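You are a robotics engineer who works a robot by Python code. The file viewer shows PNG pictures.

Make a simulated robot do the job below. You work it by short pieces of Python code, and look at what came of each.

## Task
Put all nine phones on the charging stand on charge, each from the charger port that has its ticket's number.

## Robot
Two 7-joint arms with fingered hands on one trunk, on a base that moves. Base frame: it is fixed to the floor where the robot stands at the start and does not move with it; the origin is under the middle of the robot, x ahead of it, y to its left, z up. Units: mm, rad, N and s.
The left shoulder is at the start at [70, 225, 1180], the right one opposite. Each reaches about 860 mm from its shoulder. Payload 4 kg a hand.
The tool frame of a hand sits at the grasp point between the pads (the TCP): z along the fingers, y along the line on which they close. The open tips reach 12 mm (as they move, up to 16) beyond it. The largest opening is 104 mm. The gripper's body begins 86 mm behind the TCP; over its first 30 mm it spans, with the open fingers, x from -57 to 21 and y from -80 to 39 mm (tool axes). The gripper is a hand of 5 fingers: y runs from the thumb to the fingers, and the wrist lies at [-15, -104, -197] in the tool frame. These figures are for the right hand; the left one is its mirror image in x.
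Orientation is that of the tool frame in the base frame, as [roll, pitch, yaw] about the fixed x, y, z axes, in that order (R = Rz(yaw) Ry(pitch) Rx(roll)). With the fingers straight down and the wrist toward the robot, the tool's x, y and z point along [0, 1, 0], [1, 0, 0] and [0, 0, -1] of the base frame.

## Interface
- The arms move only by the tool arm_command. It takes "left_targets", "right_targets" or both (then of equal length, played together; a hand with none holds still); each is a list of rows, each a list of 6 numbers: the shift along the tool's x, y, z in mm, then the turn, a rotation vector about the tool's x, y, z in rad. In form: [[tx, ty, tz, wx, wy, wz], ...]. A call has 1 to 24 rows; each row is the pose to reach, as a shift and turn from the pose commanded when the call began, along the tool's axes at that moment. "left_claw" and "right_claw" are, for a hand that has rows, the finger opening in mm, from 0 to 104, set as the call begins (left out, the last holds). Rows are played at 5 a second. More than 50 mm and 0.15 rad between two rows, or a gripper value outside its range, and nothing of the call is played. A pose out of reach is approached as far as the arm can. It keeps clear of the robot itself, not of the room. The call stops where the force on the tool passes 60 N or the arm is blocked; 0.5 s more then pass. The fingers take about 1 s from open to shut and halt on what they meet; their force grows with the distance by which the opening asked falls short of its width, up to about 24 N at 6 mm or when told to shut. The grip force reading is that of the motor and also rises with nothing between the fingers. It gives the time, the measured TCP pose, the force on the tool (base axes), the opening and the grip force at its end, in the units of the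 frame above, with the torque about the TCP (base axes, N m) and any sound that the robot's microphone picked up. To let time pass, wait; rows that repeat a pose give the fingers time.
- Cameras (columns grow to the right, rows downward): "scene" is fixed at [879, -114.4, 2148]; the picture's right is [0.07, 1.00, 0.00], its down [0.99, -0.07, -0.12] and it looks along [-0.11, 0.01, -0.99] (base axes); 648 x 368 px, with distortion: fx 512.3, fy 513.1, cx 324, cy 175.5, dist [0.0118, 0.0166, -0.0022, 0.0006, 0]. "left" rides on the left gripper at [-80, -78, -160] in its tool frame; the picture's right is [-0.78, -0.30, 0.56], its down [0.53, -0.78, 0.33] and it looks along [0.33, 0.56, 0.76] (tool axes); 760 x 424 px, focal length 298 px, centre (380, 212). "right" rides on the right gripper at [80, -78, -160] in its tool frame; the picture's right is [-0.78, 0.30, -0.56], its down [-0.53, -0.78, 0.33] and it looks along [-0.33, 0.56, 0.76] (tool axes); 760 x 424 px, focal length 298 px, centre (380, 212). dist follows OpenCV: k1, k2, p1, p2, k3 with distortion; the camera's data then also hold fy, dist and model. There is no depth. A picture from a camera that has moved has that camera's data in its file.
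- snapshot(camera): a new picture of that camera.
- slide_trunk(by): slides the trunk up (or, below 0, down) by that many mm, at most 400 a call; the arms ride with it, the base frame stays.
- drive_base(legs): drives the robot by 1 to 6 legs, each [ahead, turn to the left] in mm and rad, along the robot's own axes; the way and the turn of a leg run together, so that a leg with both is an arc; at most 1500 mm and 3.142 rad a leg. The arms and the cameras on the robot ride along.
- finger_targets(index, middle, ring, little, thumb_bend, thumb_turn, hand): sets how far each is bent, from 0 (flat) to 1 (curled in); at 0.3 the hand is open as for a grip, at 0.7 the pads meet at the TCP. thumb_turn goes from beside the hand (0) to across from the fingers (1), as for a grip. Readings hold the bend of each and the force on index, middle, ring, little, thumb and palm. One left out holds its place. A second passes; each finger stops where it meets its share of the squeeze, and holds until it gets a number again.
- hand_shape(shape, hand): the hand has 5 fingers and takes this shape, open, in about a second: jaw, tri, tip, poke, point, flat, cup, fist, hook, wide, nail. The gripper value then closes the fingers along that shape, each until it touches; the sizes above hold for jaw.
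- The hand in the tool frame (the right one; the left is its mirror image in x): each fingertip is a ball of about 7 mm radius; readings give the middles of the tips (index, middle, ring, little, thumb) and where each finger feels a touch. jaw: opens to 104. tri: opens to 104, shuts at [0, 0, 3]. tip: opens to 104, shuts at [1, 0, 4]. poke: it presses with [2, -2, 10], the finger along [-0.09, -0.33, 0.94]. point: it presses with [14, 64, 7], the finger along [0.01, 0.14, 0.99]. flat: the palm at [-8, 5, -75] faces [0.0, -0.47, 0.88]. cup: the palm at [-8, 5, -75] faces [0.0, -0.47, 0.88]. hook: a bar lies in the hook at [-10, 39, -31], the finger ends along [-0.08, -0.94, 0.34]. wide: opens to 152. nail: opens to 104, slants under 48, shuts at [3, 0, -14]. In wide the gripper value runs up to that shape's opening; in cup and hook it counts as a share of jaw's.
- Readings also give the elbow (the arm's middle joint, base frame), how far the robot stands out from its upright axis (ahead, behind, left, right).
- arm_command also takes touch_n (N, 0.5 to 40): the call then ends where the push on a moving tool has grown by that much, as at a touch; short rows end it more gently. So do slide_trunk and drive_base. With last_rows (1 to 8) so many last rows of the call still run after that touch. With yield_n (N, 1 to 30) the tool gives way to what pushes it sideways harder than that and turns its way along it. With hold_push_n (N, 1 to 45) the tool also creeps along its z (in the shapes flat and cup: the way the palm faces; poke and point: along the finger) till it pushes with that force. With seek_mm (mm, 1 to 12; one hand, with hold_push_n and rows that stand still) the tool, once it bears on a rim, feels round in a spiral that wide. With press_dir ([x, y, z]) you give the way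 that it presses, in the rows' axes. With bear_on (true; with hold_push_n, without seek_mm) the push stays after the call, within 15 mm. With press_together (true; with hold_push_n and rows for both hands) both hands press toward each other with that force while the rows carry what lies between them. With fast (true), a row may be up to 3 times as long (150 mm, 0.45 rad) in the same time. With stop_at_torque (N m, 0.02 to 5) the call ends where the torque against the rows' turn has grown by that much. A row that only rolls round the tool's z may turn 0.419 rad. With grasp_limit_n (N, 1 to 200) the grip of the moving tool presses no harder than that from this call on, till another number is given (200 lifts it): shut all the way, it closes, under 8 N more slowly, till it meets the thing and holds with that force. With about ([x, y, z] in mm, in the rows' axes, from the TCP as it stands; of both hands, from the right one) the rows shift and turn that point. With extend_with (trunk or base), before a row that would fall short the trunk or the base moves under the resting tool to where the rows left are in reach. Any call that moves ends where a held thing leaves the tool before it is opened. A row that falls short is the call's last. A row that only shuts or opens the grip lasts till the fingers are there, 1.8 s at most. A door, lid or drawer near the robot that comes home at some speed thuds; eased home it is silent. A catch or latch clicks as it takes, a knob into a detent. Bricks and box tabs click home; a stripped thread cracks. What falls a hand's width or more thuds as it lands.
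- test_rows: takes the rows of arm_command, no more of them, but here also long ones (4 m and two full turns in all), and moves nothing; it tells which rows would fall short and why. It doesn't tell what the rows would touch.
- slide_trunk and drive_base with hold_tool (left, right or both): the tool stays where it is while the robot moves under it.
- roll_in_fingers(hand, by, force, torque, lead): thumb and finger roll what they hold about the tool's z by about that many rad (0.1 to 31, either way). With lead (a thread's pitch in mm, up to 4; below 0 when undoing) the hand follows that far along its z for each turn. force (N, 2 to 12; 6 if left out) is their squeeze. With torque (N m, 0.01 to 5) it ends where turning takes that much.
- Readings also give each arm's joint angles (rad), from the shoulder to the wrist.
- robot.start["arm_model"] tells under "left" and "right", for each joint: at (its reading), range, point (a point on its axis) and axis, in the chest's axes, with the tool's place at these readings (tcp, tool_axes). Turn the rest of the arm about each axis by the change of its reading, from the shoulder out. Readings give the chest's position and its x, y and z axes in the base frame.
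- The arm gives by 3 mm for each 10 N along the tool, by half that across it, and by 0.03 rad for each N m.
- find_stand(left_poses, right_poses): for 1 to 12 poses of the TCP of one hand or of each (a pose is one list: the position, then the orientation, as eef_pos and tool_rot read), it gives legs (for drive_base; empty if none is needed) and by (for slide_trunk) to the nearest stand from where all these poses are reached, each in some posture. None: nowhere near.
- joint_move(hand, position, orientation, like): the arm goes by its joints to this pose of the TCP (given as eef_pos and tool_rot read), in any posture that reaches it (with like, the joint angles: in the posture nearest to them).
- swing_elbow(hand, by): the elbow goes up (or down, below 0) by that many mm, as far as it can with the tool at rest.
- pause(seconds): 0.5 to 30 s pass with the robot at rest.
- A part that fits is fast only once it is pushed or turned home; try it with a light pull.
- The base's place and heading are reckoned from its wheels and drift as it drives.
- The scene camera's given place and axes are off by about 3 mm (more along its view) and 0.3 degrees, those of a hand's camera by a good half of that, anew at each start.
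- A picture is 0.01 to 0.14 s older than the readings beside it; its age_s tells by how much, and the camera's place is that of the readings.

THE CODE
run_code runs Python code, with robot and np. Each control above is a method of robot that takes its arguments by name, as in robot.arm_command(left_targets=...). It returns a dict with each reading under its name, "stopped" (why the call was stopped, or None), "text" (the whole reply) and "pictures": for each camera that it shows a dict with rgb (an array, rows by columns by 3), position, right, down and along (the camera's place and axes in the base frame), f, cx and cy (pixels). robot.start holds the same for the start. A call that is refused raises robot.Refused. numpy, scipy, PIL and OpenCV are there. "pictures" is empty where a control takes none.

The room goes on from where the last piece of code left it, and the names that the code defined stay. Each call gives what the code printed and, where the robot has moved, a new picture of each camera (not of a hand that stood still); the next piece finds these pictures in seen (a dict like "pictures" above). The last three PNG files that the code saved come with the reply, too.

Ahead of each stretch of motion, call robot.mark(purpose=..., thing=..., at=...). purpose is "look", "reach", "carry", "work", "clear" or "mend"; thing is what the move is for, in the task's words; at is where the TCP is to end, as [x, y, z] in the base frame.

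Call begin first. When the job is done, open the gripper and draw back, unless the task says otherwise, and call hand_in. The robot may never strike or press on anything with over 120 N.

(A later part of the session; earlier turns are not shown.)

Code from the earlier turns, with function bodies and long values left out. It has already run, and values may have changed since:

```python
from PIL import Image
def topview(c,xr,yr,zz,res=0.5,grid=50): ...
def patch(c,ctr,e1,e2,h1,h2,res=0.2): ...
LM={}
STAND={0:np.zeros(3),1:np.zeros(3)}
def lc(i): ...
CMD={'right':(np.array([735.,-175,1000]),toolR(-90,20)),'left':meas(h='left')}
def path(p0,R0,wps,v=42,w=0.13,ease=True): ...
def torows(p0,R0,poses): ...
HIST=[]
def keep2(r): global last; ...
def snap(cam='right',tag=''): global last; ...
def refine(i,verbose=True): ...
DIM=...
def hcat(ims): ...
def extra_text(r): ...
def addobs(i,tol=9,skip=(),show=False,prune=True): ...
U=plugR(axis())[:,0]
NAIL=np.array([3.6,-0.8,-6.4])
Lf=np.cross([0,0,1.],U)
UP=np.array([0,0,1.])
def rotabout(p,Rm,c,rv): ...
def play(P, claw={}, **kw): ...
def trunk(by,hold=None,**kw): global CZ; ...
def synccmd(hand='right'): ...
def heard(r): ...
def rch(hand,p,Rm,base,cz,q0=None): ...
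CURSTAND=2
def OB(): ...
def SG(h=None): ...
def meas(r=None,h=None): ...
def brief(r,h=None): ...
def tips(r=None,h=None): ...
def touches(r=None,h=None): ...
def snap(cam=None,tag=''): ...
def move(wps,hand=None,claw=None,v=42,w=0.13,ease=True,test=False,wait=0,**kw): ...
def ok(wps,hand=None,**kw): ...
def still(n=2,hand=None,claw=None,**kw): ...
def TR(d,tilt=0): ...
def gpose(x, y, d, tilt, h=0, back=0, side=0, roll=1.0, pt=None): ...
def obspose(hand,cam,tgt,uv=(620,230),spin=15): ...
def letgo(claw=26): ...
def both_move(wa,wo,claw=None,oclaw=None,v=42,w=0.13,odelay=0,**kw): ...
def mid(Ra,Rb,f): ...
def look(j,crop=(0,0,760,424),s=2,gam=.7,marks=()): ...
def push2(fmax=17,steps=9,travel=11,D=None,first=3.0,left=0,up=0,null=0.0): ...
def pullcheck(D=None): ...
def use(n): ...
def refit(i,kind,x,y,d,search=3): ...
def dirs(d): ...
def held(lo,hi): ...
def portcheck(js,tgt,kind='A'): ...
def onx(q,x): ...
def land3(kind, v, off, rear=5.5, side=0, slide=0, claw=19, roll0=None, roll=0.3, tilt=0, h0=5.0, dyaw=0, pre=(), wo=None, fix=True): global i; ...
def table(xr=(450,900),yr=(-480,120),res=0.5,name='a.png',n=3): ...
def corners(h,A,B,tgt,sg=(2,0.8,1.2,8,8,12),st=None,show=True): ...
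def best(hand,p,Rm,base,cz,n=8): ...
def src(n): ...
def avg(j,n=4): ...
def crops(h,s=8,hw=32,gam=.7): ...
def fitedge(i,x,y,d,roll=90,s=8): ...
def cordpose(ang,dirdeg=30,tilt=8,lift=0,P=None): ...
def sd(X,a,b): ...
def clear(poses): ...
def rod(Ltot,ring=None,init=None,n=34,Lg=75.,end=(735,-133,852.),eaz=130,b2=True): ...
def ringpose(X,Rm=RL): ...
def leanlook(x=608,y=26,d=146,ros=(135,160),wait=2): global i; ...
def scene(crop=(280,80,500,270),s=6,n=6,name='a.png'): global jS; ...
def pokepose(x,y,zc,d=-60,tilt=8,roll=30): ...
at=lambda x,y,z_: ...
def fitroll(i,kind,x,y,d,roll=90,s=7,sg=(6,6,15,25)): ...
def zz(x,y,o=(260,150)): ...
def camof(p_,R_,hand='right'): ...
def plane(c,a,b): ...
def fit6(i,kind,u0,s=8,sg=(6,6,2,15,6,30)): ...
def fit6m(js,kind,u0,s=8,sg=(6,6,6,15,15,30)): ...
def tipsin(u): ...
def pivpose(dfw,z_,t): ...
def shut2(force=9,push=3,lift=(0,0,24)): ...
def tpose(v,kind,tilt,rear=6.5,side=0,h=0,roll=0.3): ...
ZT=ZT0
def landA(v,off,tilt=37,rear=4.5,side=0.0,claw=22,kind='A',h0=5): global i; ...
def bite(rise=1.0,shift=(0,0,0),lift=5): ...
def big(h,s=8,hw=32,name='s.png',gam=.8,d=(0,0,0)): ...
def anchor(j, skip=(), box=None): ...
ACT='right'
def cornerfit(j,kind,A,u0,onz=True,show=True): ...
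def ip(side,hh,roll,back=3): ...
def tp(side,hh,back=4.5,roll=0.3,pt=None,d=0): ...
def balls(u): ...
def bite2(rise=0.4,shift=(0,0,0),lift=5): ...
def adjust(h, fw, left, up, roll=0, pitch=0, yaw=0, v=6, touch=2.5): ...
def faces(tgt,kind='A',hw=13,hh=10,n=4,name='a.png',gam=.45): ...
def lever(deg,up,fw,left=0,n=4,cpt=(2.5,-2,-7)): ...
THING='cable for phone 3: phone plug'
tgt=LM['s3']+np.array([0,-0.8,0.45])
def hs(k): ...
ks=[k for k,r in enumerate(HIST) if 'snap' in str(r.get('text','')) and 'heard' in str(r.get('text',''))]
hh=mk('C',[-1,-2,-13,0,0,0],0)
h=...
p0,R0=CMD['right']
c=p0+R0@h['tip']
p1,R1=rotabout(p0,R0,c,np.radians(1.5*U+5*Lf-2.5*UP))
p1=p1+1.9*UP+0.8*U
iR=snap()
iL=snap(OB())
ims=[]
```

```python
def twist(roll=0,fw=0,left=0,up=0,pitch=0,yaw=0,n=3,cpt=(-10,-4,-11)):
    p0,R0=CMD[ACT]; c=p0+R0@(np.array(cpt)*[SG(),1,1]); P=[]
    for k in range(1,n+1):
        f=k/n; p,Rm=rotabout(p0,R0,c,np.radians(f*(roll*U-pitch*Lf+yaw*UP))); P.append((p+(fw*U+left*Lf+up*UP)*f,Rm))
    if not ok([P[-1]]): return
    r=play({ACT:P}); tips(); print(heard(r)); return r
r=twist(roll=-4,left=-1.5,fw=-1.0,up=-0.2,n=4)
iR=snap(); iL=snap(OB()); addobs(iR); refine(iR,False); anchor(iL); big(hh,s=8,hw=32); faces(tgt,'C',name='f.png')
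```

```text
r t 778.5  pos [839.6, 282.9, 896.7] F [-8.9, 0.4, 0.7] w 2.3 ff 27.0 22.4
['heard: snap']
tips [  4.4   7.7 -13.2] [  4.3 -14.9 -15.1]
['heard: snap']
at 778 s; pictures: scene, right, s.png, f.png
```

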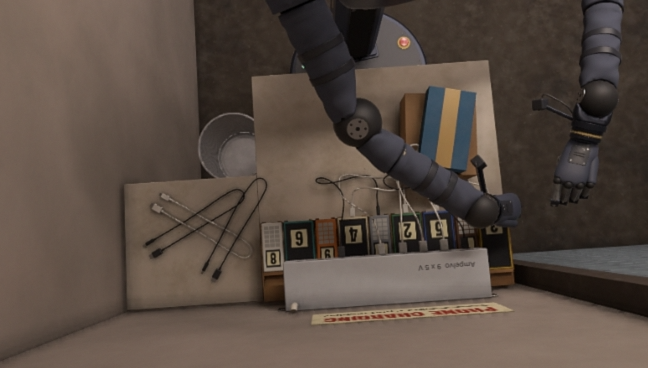

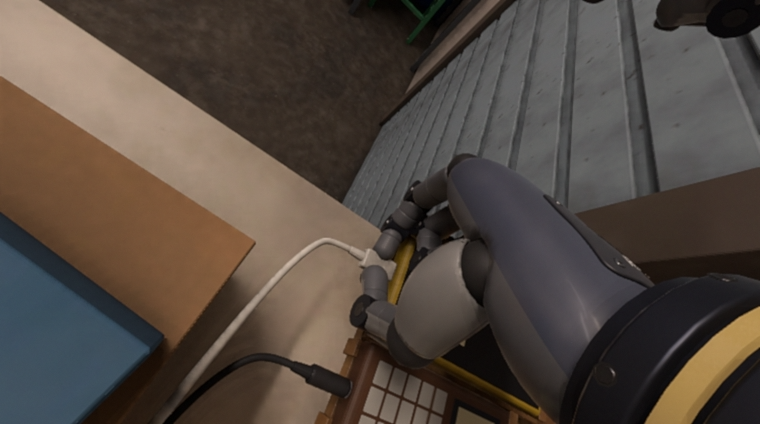

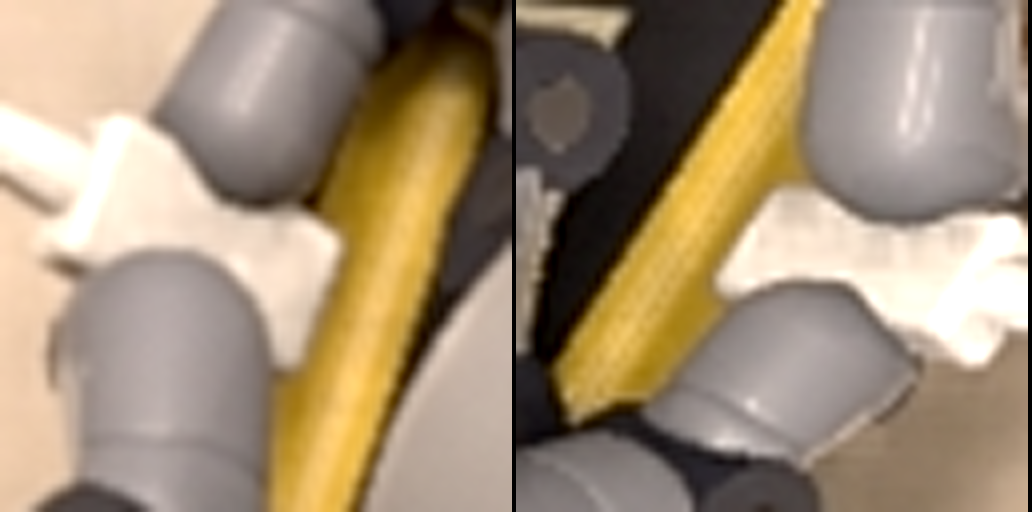

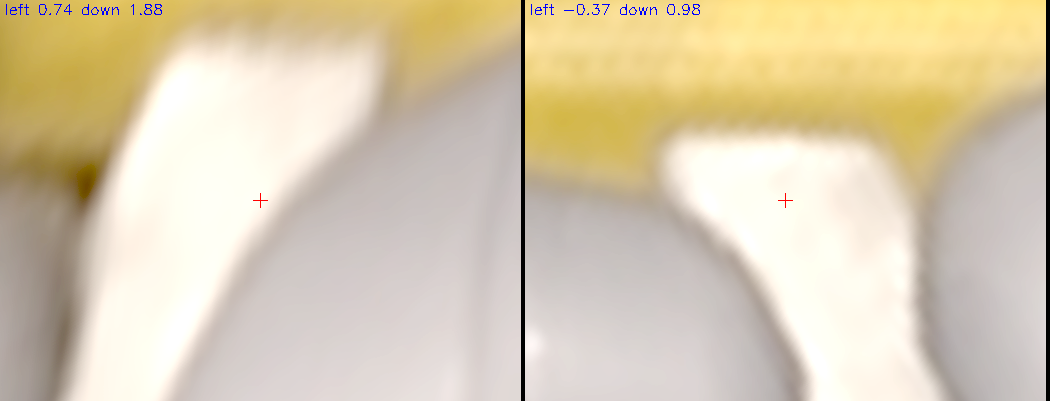

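```python
r=pullcheck(); r=letgo(17); use('s3')
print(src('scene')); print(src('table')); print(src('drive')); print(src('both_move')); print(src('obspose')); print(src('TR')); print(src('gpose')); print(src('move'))
```

```text
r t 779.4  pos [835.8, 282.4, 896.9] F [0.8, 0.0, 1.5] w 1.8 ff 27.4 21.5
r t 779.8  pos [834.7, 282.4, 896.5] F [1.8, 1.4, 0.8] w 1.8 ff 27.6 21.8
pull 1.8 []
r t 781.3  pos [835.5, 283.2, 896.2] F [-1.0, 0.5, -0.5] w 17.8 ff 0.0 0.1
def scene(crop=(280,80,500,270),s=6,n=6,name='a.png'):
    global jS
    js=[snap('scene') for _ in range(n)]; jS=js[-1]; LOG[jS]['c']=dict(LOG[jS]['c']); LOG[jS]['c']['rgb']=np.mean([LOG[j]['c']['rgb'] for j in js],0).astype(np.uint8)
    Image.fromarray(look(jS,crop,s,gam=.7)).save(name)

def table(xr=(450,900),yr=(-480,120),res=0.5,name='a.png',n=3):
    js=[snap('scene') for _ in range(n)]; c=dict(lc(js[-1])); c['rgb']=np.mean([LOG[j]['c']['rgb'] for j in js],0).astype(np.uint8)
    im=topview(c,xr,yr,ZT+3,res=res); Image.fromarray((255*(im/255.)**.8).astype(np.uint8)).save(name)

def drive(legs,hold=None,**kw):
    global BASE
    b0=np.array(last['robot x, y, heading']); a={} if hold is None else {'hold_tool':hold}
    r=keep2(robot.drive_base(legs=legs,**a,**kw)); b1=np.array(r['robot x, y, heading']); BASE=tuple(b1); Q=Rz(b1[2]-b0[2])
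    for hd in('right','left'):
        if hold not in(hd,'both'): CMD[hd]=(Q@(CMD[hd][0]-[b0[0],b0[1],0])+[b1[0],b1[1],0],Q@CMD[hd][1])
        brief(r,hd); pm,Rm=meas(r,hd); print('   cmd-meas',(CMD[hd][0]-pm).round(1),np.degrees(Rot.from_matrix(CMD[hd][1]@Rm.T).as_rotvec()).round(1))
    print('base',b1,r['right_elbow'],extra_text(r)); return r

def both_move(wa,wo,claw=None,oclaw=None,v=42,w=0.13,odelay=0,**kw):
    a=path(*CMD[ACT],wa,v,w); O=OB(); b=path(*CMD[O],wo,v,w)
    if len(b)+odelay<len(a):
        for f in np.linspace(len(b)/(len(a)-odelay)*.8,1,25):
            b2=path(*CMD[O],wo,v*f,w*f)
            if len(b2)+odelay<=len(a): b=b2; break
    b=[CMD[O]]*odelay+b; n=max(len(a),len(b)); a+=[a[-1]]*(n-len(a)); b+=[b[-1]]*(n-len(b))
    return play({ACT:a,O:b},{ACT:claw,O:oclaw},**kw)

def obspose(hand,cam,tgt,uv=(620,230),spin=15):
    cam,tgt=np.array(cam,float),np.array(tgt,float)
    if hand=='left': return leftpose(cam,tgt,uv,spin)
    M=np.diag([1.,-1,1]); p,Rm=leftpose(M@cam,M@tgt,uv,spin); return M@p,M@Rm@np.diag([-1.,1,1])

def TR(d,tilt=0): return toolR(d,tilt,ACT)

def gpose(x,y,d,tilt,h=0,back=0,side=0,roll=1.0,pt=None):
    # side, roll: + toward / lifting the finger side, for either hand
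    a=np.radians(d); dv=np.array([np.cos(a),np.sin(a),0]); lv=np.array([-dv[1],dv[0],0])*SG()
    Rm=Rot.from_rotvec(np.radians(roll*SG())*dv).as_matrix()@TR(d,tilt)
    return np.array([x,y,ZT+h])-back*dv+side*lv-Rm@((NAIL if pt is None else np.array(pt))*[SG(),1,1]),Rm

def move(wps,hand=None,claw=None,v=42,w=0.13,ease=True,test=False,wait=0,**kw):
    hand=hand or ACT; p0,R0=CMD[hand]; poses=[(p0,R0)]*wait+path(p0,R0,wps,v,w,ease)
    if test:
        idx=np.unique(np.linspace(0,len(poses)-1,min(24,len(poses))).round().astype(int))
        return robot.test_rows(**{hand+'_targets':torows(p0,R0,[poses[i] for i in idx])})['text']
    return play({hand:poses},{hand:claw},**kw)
at 781 s; pictures: scene, right
```

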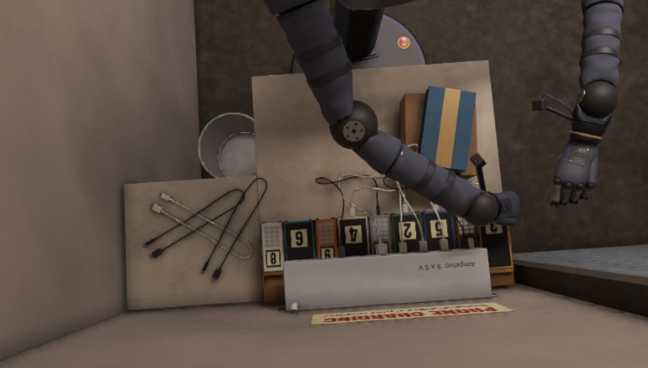

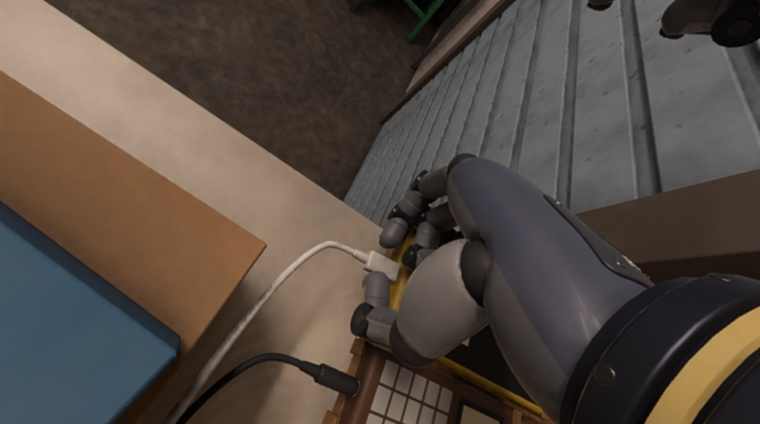

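```python
table((690,1030),(-620,-230),res=0.36,n=8); scene((130,165,290,295),7,8,name='b.png'); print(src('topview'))
print({k:v.round(1).tolist() for k,v in LM.items() if k[0] in 'sp'})
```

```text
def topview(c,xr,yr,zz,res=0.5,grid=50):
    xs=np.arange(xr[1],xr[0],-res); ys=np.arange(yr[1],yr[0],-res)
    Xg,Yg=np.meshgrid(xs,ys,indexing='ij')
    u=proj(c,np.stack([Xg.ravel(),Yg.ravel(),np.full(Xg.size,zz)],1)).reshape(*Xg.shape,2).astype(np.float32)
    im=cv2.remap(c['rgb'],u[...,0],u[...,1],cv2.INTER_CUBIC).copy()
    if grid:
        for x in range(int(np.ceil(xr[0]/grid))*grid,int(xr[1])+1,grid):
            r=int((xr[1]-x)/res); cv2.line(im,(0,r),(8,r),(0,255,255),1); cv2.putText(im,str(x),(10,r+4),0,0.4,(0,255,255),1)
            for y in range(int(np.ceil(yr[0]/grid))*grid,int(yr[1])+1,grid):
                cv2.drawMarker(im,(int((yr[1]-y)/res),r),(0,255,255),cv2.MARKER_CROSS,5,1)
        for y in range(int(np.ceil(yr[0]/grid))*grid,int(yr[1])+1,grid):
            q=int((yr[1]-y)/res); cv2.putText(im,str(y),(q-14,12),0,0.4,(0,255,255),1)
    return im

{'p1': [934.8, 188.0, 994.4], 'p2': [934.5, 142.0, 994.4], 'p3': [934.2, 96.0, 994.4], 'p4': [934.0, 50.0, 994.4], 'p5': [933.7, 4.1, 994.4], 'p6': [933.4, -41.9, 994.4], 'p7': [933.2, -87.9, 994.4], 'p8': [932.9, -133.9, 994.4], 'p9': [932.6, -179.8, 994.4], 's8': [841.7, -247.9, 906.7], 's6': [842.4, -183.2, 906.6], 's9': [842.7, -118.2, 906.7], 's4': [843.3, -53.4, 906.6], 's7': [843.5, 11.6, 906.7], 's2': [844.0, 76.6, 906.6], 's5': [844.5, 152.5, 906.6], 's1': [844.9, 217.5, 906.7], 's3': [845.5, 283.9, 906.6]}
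at 781 s; pictures: a.png, b.png
```

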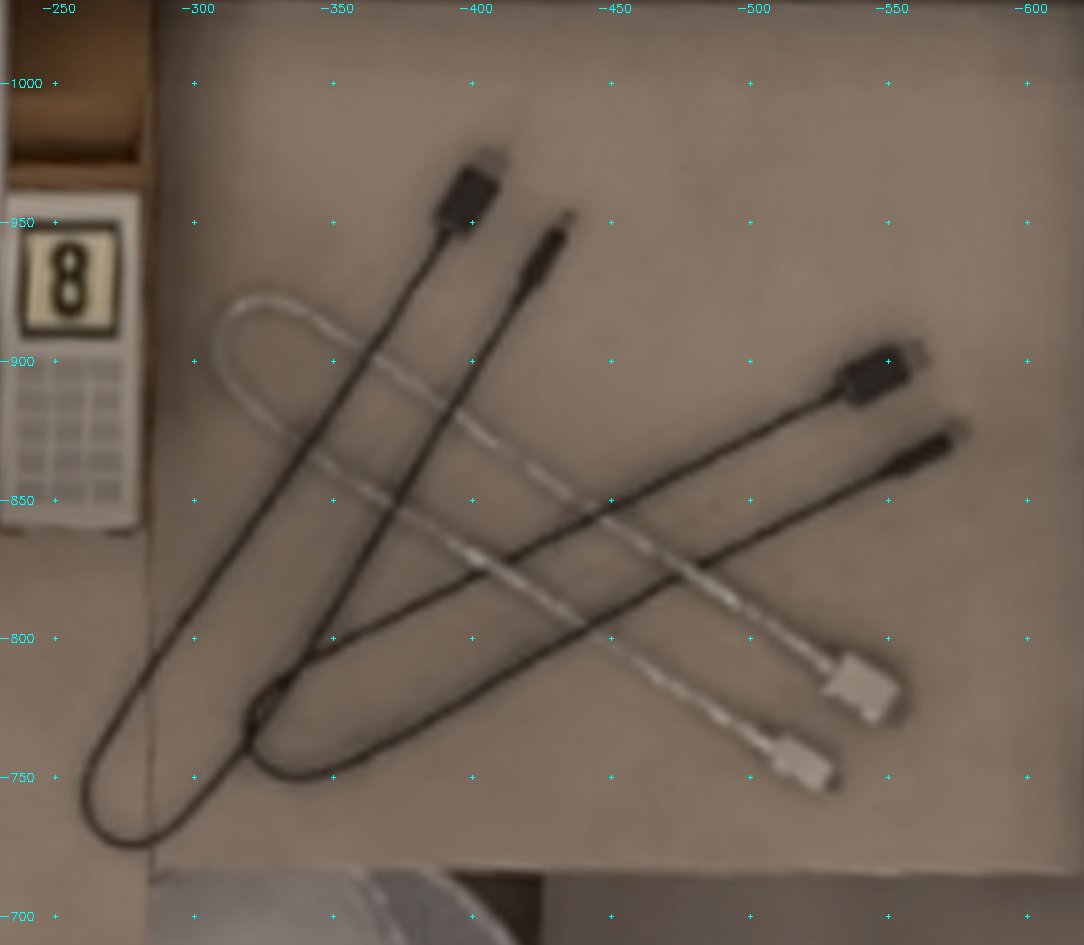

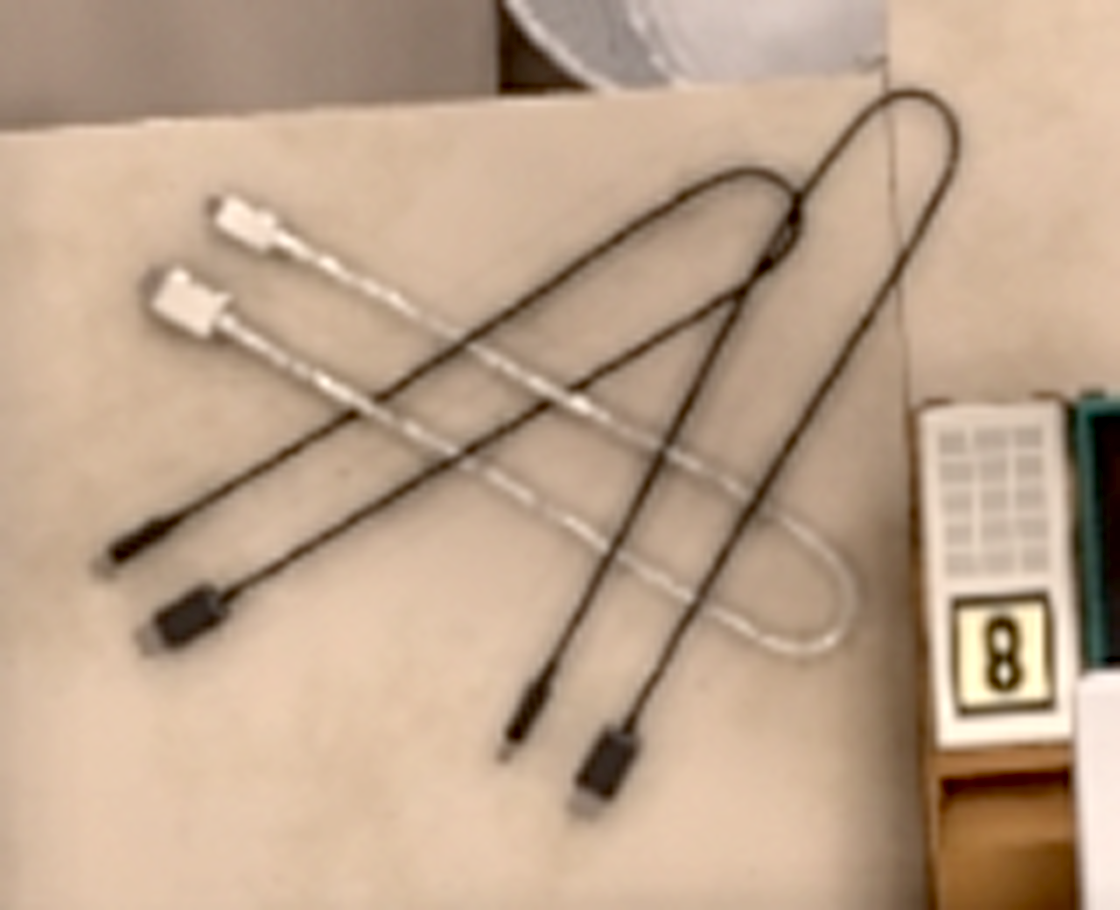

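```python
import types
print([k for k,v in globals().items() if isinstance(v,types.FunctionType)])
print(robot.start['arm_model']['right'])
print(DIM['B'],DIM['A'],NAIL)
```

```text
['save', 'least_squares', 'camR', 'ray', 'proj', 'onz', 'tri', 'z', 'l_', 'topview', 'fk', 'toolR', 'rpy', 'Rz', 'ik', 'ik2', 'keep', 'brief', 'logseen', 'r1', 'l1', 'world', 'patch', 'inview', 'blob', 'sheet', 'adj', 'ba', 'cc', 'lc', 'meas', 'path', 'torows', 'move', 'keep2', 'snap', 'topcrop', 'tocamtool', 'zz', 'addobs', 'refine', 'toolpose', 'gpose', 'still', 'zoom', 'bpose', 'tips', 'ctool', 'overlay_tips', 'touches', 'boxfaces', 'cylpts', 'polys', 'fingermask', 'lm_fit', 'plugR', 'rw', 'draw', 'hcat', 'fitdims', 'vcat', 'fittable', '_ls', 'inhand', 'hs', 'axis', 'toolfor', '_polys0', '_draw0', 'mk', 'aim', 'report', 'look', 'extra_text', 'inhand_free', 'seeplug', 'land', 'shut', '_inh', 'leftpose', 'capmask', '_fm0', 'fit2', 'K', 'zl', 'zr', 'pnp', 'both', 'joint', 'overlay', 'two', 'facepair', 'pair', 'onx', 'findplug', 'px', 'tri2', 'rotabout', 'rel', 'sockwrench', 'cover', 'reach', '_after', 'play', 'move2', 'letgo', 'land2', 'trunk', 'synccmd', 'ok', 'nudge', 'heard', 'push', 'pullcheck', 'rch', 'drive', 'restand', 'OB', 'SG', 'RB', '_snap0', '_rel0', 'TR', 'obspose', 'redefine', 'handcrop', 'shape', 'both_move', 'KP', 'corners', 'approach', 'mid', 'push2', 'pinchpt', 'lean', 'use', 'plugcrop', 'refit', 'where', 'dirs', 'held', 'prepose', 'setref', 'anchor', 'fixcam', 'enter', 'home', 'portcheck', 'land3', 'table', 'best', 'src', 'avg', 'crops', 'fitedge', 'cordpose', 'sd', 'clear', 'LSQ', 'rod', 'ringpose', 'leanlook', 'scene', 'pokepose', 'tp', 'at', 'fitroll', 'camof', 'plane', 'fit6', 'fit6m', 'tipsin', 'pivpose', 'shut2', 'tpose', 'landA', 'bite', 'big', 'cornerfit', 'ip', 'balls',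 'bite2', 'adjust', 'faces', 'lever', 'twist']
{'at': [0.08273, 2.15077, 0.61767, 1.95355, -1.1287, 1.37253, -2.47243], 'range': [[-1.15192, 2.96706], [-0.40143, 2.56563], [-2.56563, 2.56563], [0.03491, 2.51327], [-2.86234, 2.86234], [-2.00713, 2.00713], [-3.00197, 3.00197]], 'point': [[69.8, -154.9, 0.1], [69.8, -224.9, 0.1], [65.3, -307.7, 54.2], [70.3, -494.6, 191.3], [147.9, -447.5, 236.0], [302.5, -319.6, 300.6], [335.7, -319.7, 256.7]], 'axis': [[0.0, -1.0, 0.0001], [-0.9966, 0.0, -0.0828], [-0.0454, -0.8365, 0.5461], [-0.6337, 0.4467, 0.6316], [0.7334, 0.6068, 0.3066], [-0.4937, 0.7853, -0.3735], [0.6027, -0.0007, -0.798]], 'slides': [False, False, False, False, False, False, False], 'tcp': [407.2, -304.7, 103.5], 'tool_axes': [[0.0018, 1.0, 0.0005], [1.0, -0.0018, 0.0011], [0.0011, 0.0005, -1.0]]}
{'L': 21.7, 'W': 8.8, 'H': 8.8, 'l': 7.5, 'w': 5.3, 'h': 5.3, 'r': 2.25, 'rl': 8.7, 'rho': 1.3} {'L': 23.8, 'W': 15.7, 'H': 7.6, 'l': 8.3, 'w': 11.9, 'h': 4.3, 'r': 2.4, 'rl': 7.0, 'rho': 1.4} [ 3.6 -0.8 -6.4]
at 781 s; pictures: none, as the robot has not moved
```

```python
for k in ks+[len(HIST)-1]:
    r=HIST[k]; print(k,r['robot x, y, heading'],'cz',r['chest position'][2],'R',np.round(r['right_eef_pos']),'el',np.round(r['right_elbow']),'| L',np.round(r['left_eef_pos']),'el',np.round(r['left_elbow']))
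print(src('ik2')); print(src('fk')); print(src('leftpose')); print(CURSTAND,STAND)
print([ (k,HIST[k]['robot x, y, heading'],HIST[k]['stands out']) for k in range(1,len(HIST)) if np.abs(np.array(HIST[k]['robot x, y, heading'])-HIST[k-1]['robot x, y, heading']).max()>3])
```

```text
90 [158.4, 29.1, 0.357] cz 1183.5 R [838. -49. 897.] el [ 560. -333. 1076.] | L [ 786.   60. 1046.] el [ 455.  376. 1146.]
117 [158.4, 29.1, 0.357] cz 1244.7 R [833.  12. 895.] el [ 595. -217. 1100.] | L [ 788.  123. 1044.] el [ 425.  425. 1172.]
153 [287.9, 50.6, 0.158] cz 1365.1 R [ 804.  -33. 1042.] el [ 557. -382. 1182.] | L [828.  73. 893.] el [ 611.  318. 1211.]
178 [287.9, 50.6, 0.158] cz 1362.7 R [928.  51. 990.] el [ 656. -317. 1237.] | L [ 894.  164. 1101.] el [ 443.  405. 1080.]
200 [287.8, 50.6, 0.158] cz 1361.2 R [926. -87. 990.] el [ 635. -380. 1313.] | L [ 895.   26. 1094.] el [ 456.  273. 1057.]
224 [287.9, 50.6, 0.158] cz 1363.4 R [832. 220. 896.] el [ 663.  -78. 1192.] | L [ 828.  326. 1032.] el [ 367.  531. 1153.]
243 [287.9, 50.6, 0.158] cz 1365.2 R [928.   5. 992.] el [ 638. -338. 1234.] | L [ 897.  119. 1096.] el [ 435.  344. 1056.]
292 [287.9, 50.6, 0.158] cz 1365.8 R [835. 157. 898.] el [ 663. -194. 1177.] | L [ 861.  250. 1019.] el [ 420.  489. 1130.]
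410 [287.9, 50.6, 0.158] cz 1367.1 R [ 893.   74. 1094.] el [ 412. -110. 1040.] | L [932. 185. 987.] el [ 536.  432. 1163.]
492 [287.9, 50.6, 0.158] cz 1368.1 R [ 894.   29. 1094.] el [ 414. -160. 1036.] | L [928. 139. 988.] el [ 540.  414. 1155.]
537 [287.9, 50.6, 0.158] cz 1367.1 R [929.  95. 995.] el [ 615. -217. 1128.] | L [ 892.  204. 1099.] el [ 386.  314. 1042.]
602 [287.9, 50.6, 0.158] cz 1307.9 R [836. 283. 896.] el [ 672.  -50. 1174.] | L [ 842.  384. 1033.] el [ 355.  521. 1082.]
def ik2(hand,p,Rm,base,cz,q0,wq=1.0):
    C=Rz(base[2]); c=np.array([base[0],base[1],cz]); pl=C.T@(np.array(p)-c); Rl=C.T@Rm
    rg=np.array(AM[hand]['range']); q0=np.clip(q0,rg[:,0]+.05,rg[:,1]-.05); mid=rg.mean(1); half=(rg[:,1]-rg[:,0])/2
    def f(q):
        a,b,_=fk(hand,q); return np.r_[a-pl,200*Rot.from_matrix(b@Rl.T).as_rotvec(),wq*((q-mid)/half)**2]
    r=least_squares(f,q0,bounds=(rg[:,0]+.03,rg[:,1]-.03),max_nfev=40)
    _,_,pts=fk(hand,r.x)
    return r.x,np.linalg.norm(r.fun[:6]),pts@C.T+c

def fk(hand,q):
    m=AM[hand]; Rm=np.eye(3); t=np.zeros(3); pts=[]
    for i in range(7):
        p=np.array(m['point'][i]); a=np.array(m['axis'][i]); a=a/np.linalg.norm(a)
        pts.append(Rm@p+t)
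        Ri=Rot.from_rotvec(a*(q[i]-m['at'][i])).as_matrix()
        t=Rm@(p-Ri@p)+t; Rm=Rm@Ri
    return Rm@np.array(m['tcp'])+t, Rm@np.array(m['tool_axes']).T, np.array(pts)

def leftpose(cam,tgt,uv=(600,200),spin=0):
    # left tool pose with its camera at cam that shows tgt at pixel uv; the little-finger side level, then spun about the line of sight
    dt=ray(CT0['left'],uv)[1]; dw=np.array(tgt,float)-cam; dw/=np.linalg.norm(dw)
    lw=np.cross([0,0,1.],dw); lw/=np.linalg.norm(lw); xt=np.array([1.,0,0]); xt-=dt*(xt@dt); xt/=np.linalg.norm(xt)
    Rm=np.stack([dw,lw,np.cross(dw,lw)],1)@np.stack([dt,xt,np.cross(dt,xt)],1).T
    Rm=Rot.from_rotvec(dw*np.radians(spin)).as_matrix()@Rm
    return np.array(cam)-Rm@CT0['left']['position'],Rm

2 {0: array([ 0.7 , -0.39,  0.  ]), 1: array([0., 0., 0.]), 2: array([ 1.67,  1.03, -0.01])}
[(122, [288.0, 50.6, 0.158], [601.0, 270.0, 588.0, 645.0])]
at 781 s; pictures: none, as the robot has not moved
```

```python
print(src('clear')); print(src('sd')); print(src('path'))
B0=last['robot x, y, heading']; qn=np.array(last['right_joint angles'])
T={'B3b':gpose(935,-425.5,-32,0,back=5),'B3A':gpose(957,-397,-32,39),'B4b0':gpose(865,-558,-63,0,back=5),'B4A':gpose(895,-545,-63,39),'W5C':gpose(755,-517,-125,0,back=5),'W5A':gpose(782,-537,-125,39)}
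for n in('s9','s6','s8'): T[n]=(LM[n]+[-10,0,-10],TR(0,0))
for n in('p9','p8','p6'): T[n]=(LM[n]+[-6,0,-3],TR(0,38))
for k,(p,Rm) in T.items():
    print(k,p.round(0),'wrist',(p+Rm@[-15,-104,-197]).round(0),[ (cz,rch('right',p,Rm,B0,cz,qn)) for cz in(1130,1190,1250,1310)])
for n in('s9','s6','s8','p9','p6'):
    p,Rm=obspose('left',(660,LM[n][1]+70,1092) if n[0]=='s' else (705,LM[n][1]+66,1100),LM[n]+[-14,0,0]); print(n,p.round(0),'wrist',(p+Rm@[15,-104,-197]).round(0),[ (cz,rch('left',p,Rm,B0,cz,np.array(last['left_joint angles']))) for cz in(1190,1310)])
```

```text
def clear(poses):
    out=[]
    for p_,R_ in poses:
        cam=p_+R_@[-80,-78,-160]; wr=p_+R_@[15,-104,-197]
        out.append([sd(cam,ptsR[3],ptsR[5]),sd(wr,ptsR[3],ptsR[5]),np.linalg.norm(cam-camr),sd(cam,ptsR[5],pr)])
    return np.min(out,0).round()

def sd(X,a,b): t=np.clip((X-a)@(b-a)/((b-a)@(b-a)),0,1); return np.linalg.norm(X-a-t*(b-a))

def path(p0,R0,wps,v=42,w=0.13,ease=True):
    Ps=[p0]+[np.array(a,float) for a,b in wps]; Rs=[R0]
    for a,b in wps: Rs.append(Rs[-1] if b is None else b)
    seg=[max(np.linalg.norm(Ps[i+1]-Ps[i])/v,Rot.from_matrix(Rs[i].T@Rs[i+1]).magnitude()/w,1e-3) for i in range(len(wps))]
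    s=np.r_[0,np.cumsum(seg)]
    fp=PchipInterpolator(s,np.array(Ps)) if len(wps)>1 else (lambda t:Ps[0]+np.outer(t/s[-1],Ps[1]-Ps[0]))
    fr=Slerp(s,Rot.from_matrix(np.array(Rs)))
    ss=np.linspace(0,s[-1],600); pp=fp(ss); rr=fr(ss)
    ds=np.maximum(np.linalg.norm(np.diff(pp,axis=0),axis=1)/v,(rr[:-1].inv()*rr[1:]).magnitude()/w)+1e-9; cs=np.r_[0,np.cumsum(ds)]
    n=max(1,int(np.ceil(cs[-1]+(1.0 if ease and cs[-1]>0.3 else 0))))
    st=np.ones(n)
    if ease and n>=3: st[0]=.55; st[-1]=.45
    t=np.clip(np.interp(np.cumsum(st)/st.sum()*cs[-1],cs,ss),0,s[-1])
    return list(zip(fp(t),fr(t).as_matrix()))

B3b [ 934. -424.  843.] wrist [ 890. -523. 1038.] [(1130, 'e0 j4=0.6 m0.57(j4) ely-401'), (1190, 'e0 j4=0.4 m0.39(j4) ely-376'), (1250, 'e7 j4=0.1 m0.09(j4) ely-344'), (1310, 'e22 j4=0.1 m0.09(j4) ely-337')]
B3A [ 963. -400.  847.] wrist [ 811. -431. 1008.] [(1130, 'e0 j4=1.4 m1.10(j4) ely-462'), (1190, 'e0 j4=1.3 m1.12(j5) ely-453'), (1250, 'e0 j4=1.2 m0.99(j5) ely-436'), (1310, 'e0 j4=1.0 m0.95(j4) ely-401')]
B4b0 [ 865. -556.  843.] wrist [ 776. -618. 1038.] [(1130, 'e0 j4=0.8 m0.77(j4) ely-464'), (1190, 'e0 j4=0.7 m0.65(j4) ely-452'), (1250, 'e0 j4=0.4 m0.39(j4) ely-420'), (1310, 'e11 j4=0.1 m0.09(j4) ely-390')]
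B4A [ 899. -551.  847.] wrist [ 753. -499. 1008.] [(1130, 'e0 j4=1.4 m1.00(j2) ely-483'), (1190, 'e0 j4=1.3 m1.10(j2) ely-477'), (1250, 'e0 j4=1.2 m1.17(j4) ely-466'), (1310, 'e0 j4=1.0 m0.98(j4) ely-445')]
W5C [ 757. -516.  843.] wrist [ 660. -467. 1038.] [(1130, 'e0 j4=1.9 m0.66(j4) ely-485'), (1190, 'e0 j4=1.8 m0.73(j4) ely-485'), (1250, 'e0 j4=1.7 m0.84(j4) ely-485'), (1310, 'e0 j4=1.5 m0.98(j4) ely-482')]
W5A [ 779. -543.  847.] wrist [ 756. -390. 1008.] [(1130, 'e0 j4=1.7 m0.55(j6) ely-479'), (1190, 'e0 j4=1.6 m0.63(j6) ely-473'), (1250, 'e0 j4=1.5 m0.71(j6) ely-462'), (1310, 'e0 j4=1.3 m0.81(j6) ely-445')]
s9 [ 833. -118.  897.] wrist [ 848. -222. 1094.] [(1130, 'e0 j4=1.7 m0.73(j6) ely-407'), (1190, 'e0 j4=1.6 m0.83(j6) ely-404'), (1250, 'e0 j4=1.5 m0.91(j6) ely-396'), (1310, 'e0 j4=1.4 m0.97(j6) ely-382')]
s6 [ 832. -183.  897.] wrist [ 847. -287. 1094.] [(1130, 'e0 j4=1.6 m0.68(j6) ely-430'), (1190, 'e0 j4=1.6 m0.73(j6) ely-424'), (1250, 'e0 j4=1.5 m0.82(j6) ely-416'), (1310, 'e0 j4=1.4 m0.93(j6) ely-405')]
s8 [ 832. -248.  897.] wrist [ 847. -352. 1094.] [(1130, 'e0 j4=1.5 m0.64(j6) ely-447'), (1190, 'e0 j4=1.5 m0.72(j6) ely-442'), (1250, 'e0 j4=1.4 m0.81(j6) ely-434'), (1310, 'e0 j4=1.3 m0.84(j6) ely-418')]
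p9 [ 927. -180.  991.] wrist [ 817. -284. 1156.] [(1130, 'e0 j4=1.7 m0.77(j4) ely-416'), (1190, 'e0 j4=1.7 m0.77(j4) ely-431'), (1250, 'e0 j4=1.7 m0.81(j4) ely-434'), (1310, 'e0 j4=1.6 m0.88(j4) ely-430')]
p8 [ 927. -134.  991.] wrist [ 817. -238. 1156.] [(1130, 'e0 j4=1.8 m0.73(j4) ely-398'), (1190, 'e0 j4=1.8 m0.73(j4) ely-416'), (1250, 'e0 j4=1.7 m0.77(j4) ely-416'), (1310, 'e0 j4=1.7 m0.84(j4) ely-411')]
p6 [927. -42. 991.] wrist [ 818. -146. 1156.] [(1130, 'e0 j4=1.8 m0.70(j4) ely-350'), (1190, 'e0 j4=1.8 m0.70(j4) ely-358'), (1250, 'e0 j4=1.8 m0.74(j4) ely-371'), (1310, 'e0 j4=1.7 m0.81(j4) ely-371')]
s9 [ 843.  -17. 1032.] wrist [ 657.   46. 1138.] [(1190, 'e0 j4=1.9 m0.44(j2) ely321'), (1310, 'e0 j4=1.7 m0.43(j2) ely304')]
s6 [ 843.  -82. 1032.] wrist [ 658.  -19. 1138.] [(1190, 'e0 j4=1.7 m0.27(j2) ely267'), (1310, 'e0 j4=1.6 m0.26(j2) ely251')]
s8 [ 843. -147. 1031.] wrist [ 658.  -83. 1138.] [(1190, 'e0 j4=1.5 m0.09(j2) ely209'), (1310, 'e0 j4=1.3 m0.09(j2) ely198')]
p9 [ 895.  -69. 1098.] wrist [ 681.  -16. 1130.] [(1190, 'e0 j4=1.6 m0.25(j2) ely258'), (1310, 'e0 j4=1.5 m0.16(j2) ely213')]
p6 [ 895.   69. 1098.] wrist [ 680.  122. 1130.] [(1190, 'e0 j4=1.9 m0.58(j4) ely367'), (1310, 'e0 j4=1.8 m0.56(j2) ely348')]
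at 781 s; pictures: none, as the robot has not moved
```

```python
THING='barrel plug of a black cable, for phone 9'; DEST=(LM['s9']+[-10,0,-10]).round(0).tolist(); WHITE=False
DZ=np.array([0,0,135.])
pg,Rg=gpose(935,-425.5,-32,0,h=40,back=5); R0=CMD['right'][1]; p0=CMD['right'][0]
wa=[(p0+[-6,0,35],R0),((812,275,1000),TR(0,3)),((795,190,1060),TR(0,5)),((790,-50,1085),TR(-8,5)),((840,-300,1075),TR(-22,2)),(pg+DZ,Rg)]
po,Ro=obspose('left',(660,LM['s9'][1]+70,1092),LM['s9']+[-14,0,0]); pl,Rl=CMD['left']
wo=[(pl+[-25,-5,70],mid(Rl,Ro,.3)),((805,200,1170),Ro),(po+DZ,Ro)]
print(ok(wa),ok(wo,'left'),len(path(*CMD['right'],wa)),len(path(*CMD['left'],wo)))
```

```text
left hand would fall short: row 10, 11, 12, 13 (row 10: the arm would meet the other arm; short by 32.0 mm and 0.0 rad; another posture of the arm reaches the last pose; with extend_with the robot looks for a place from which the rows are in reach)
True False 23 13
at 781 s; pictures: scene
```

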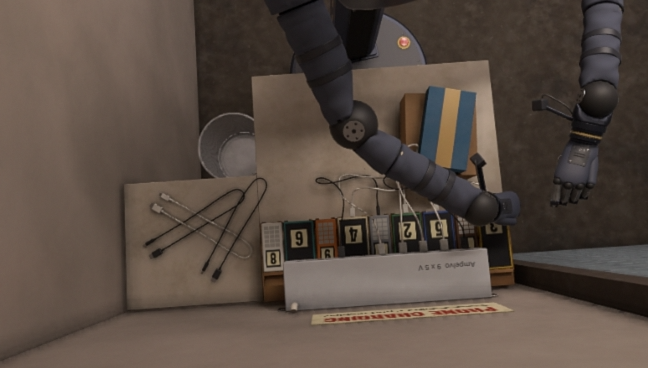

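```python
def both_ok(wa,wo,odelay=0,v=42,w=0.13):
    a=path(*CMD[ACT],wa,v,w); O=OB(); b=path(*CMD[O],wo,v,w)
    if len(b)+odelay<len(a):
        for f in np.linspace(len(b)/(len(a)-odelay)*.8,1,25):
            b2=path(*CMD[O],wo,v*f,w*f)
            if len(b2)+odelay<=len(a): b=b2; break
    b=[CMD[O]]*odelay+b; n=max(len(a),len(b)); a+=[a[-1]]*(n-len(a)); b+=[b[-1]]*(n-len(b))
    idx=np.unique(np.linspace(0,n-1,min(24,n)).round().astype(int))
    t=robot.test_rows(**{ACT+'_targets':torows(*CMD[ACT],[a[k] for k in idx]),O+'_targets':torows(*CMD[O],[b[k] for k in idx])})['text']
    print(t.split('\n')[0][:300],'min tcp gap',round(min(np.linalg.norm(x[0]-y[0]) for x,y in zip(a,b)))); return t.startswith('every')
g=both_ok(wa,wo,odelay=4)
if g:
    robot.mark(purpose='reach',thing=THING,at=(pg+[0,0,-40]).round(0).tolist())
    r=both_move(wa,wo,claw=14,odelay=4); print(r['right_elbow'],r['left_elbow'],r['chest position'])
    i=snap(); print(addobs(i)); refine(i,False)
    Image.fromarray(topview(lc(i),(700,1000),(-600,-250),ZT+3,res=0.33)).save('a.png')
```

```text
every row is in reach min tcp gap 119
r t 786.4  pos [934.0, -426.3, 1019.8] F [-0.6, 0.1, -0.5] w 13.5 ff 0.0 0.0
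l t 786.4  pos [841.5, -16.9, 1168.0] F [-0.2, 0.2, 0.7] w 16.4 ff 0.0 0.0
[603.1, -411.8, 1252.8] [586.2, 296.2, 1106.6] [288.8, 49.9, 1308.3]
['t8', 't6']
at 786 s; pictures: scene, right, left, a.png
```

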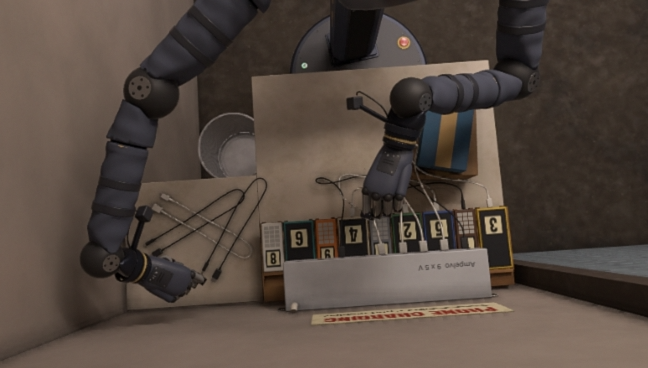

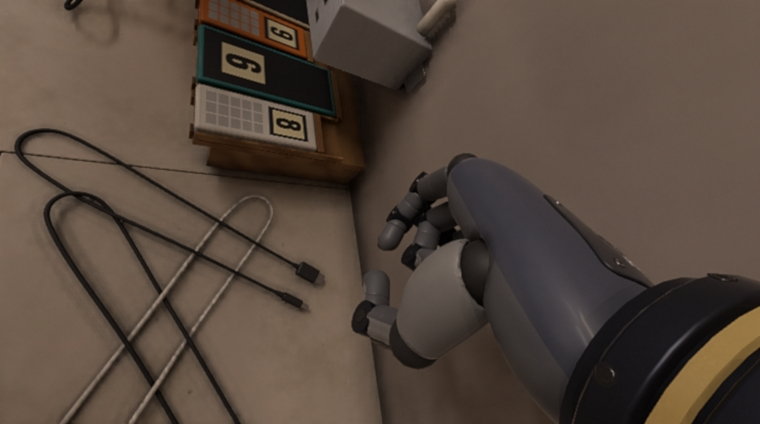

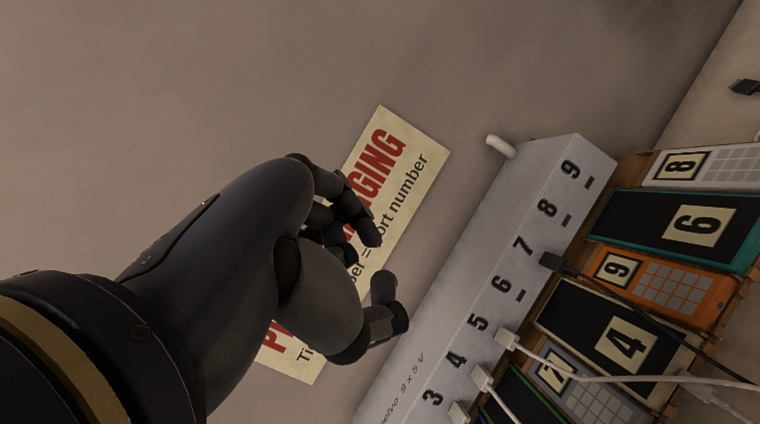

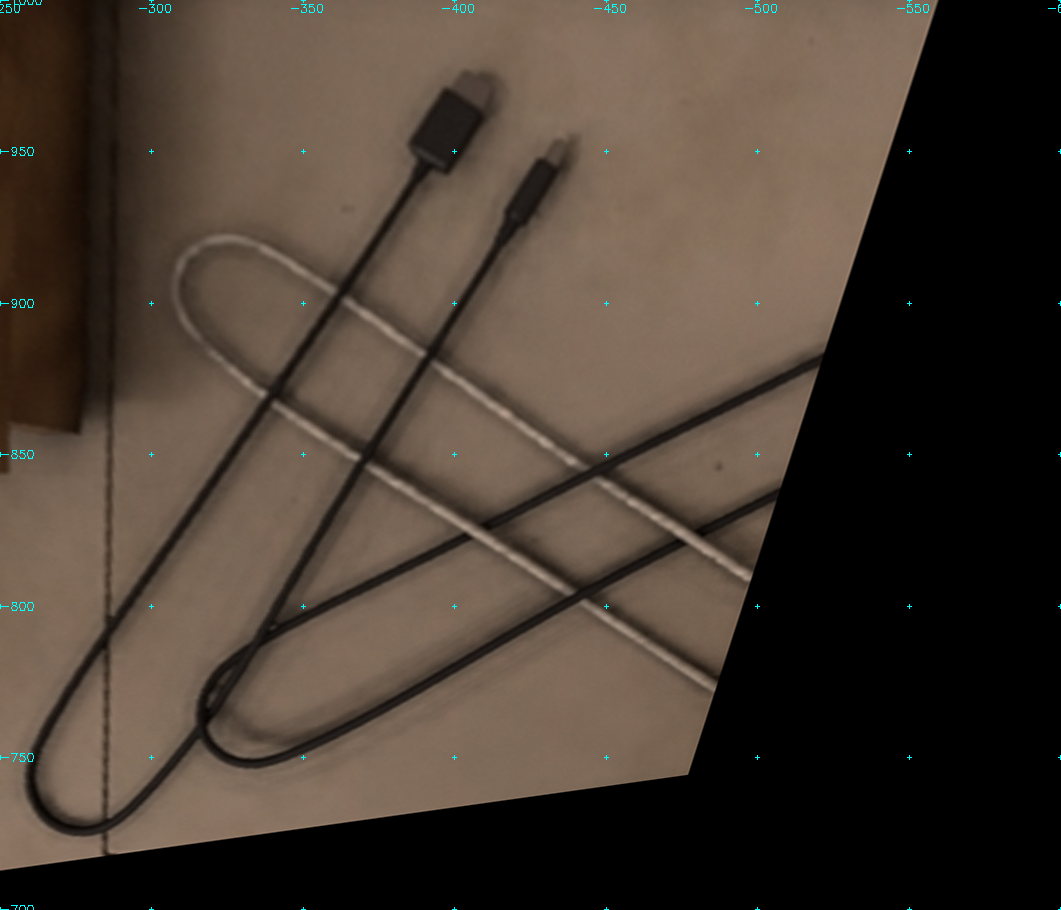

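```python
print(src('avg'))
avg(i,6)
Image.fromarray(hcat([look(i,(30,160,150,250),6,gam=.55),look(i,(100,270,220,410),4,gam=.7)])).save('a.png')
table((820,1040),(-300,340),res=0.5,name='b.png',n=4)
```

```text
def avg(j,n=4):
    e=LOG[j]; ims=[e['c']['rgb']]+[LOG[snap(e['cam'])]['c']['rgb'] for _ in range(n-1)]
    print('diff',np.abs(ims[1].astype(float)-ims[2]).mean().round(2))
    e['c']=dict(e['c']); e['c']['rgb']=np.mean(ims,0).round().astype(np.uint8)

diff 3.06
at 786 s; pictures: a.png, b.png
```

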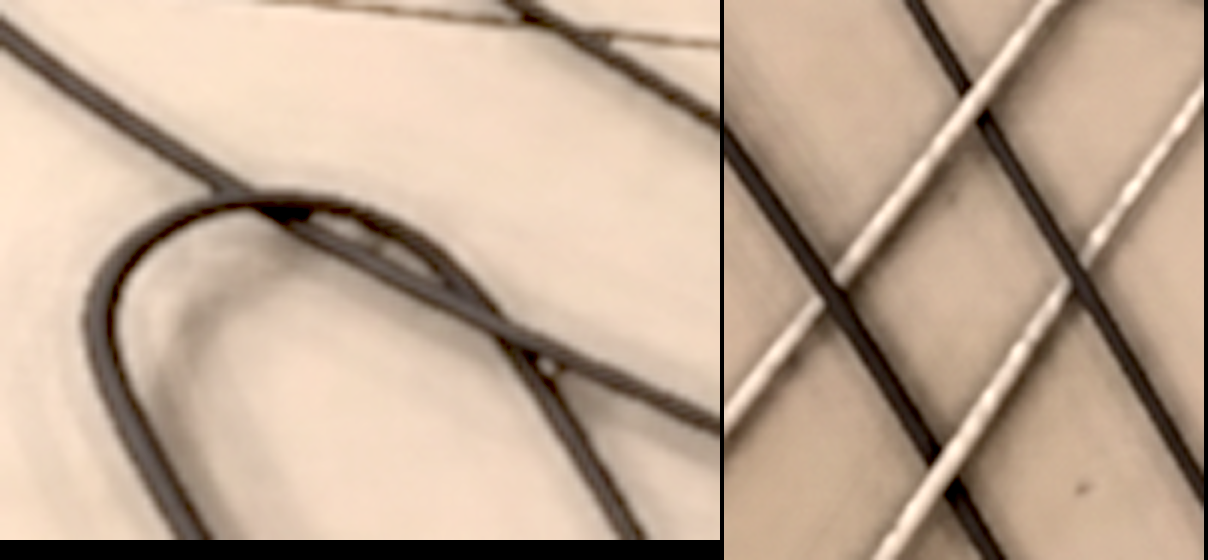

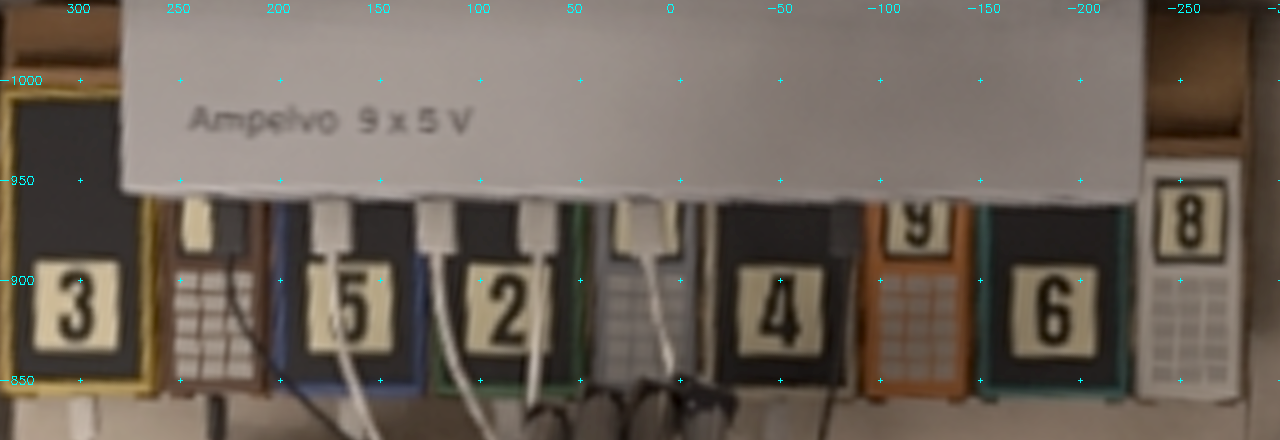

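```python
THING='barrel plug of a black cable, for phone 8'; DEST=(LM['s8']+[-10,0,-10]).round(0).tolist()
robot.mark(purpose='reach',thing=THING,at=(pg+[0,0,-40]).round(0).tolist())
r=keep2(robot.swing_elbow(hand='left',by=150)); print(r['left_elbow'],r['left_joint angles'],extra_text(r),r['chest position']); brief(r,'left'); print(CMD['left'][0])
for cam in((662,-150,1092),(662,-175,1092)):
    po,Ro=obspose('left',cam,LM['s8']+[-14,0,0]); print(po.round(0),ok([(po+DZ,Ro)],'left'),ok([(po,Ro)],'left'))
```

```text
[637.0, 358.5, 1260.3] [1.407, 0.133, -1.536, 1.885, 0.194, -1.306, 1.066] [] [289.5, 48.7, 1309.6]
l t 787.9  pos [842.1, -18.1, 1168.4] F [-0.2, -0.9, 0.2] w 16.4 ff 0.0 0.0
[ 843.01  -17.39 1166.67]
[ 849. -146. 1036.] True True
[ 845. -148. 1031.] True True
at 788 s; pictures: scene
```

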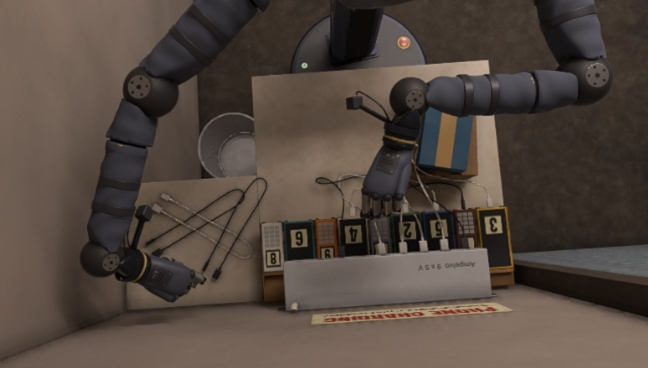

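```python
r=trunk(-135); print(r['right_elbow'],r['left_elbow'])
i=snap(); print(addobs(i)); refine(i,False); v,off,im=refit(i,'B',937,-425.5,-32,search=4); Image.fromarray(im).save('s.png')
vA,_,imA=refit(i,'A',957,-397,-32,search=4); Image.fromarray(hcat([im,imA])).save('s.png')
dv,lv=dirs(v[2]); print('A from barrel (along,left)',(np.r_[vA[:2]-v[:2],0]@dv).round(1),(np.r_[vA[:2]-v[:2],0]@lv).round(1)); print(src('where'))
```

```text
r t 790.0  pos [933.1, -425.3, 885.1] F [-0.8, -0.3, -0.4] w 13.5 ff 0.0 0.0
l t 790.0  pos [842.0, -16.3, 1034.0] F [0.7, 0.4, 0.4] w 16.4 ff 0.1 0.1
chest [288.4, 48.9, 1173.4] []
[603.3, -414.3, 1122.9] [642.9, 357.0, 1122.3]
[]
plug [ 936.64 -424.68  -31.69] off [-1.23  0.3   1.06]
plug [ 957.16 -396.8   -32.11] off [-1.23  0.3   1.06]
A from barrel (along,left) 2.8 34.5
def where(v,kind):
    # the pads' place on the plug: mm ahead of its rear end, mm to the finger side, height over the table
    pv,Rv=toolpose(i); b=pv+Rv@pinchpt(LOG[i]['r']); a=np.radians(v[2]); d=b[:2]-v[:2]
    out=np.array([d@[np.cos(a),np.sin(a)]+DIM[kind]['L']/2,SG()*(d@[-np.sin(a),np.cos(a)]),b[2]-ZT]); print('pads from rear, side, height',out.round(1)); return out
at 790 s; pictures: scene, right, left, s.png
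```

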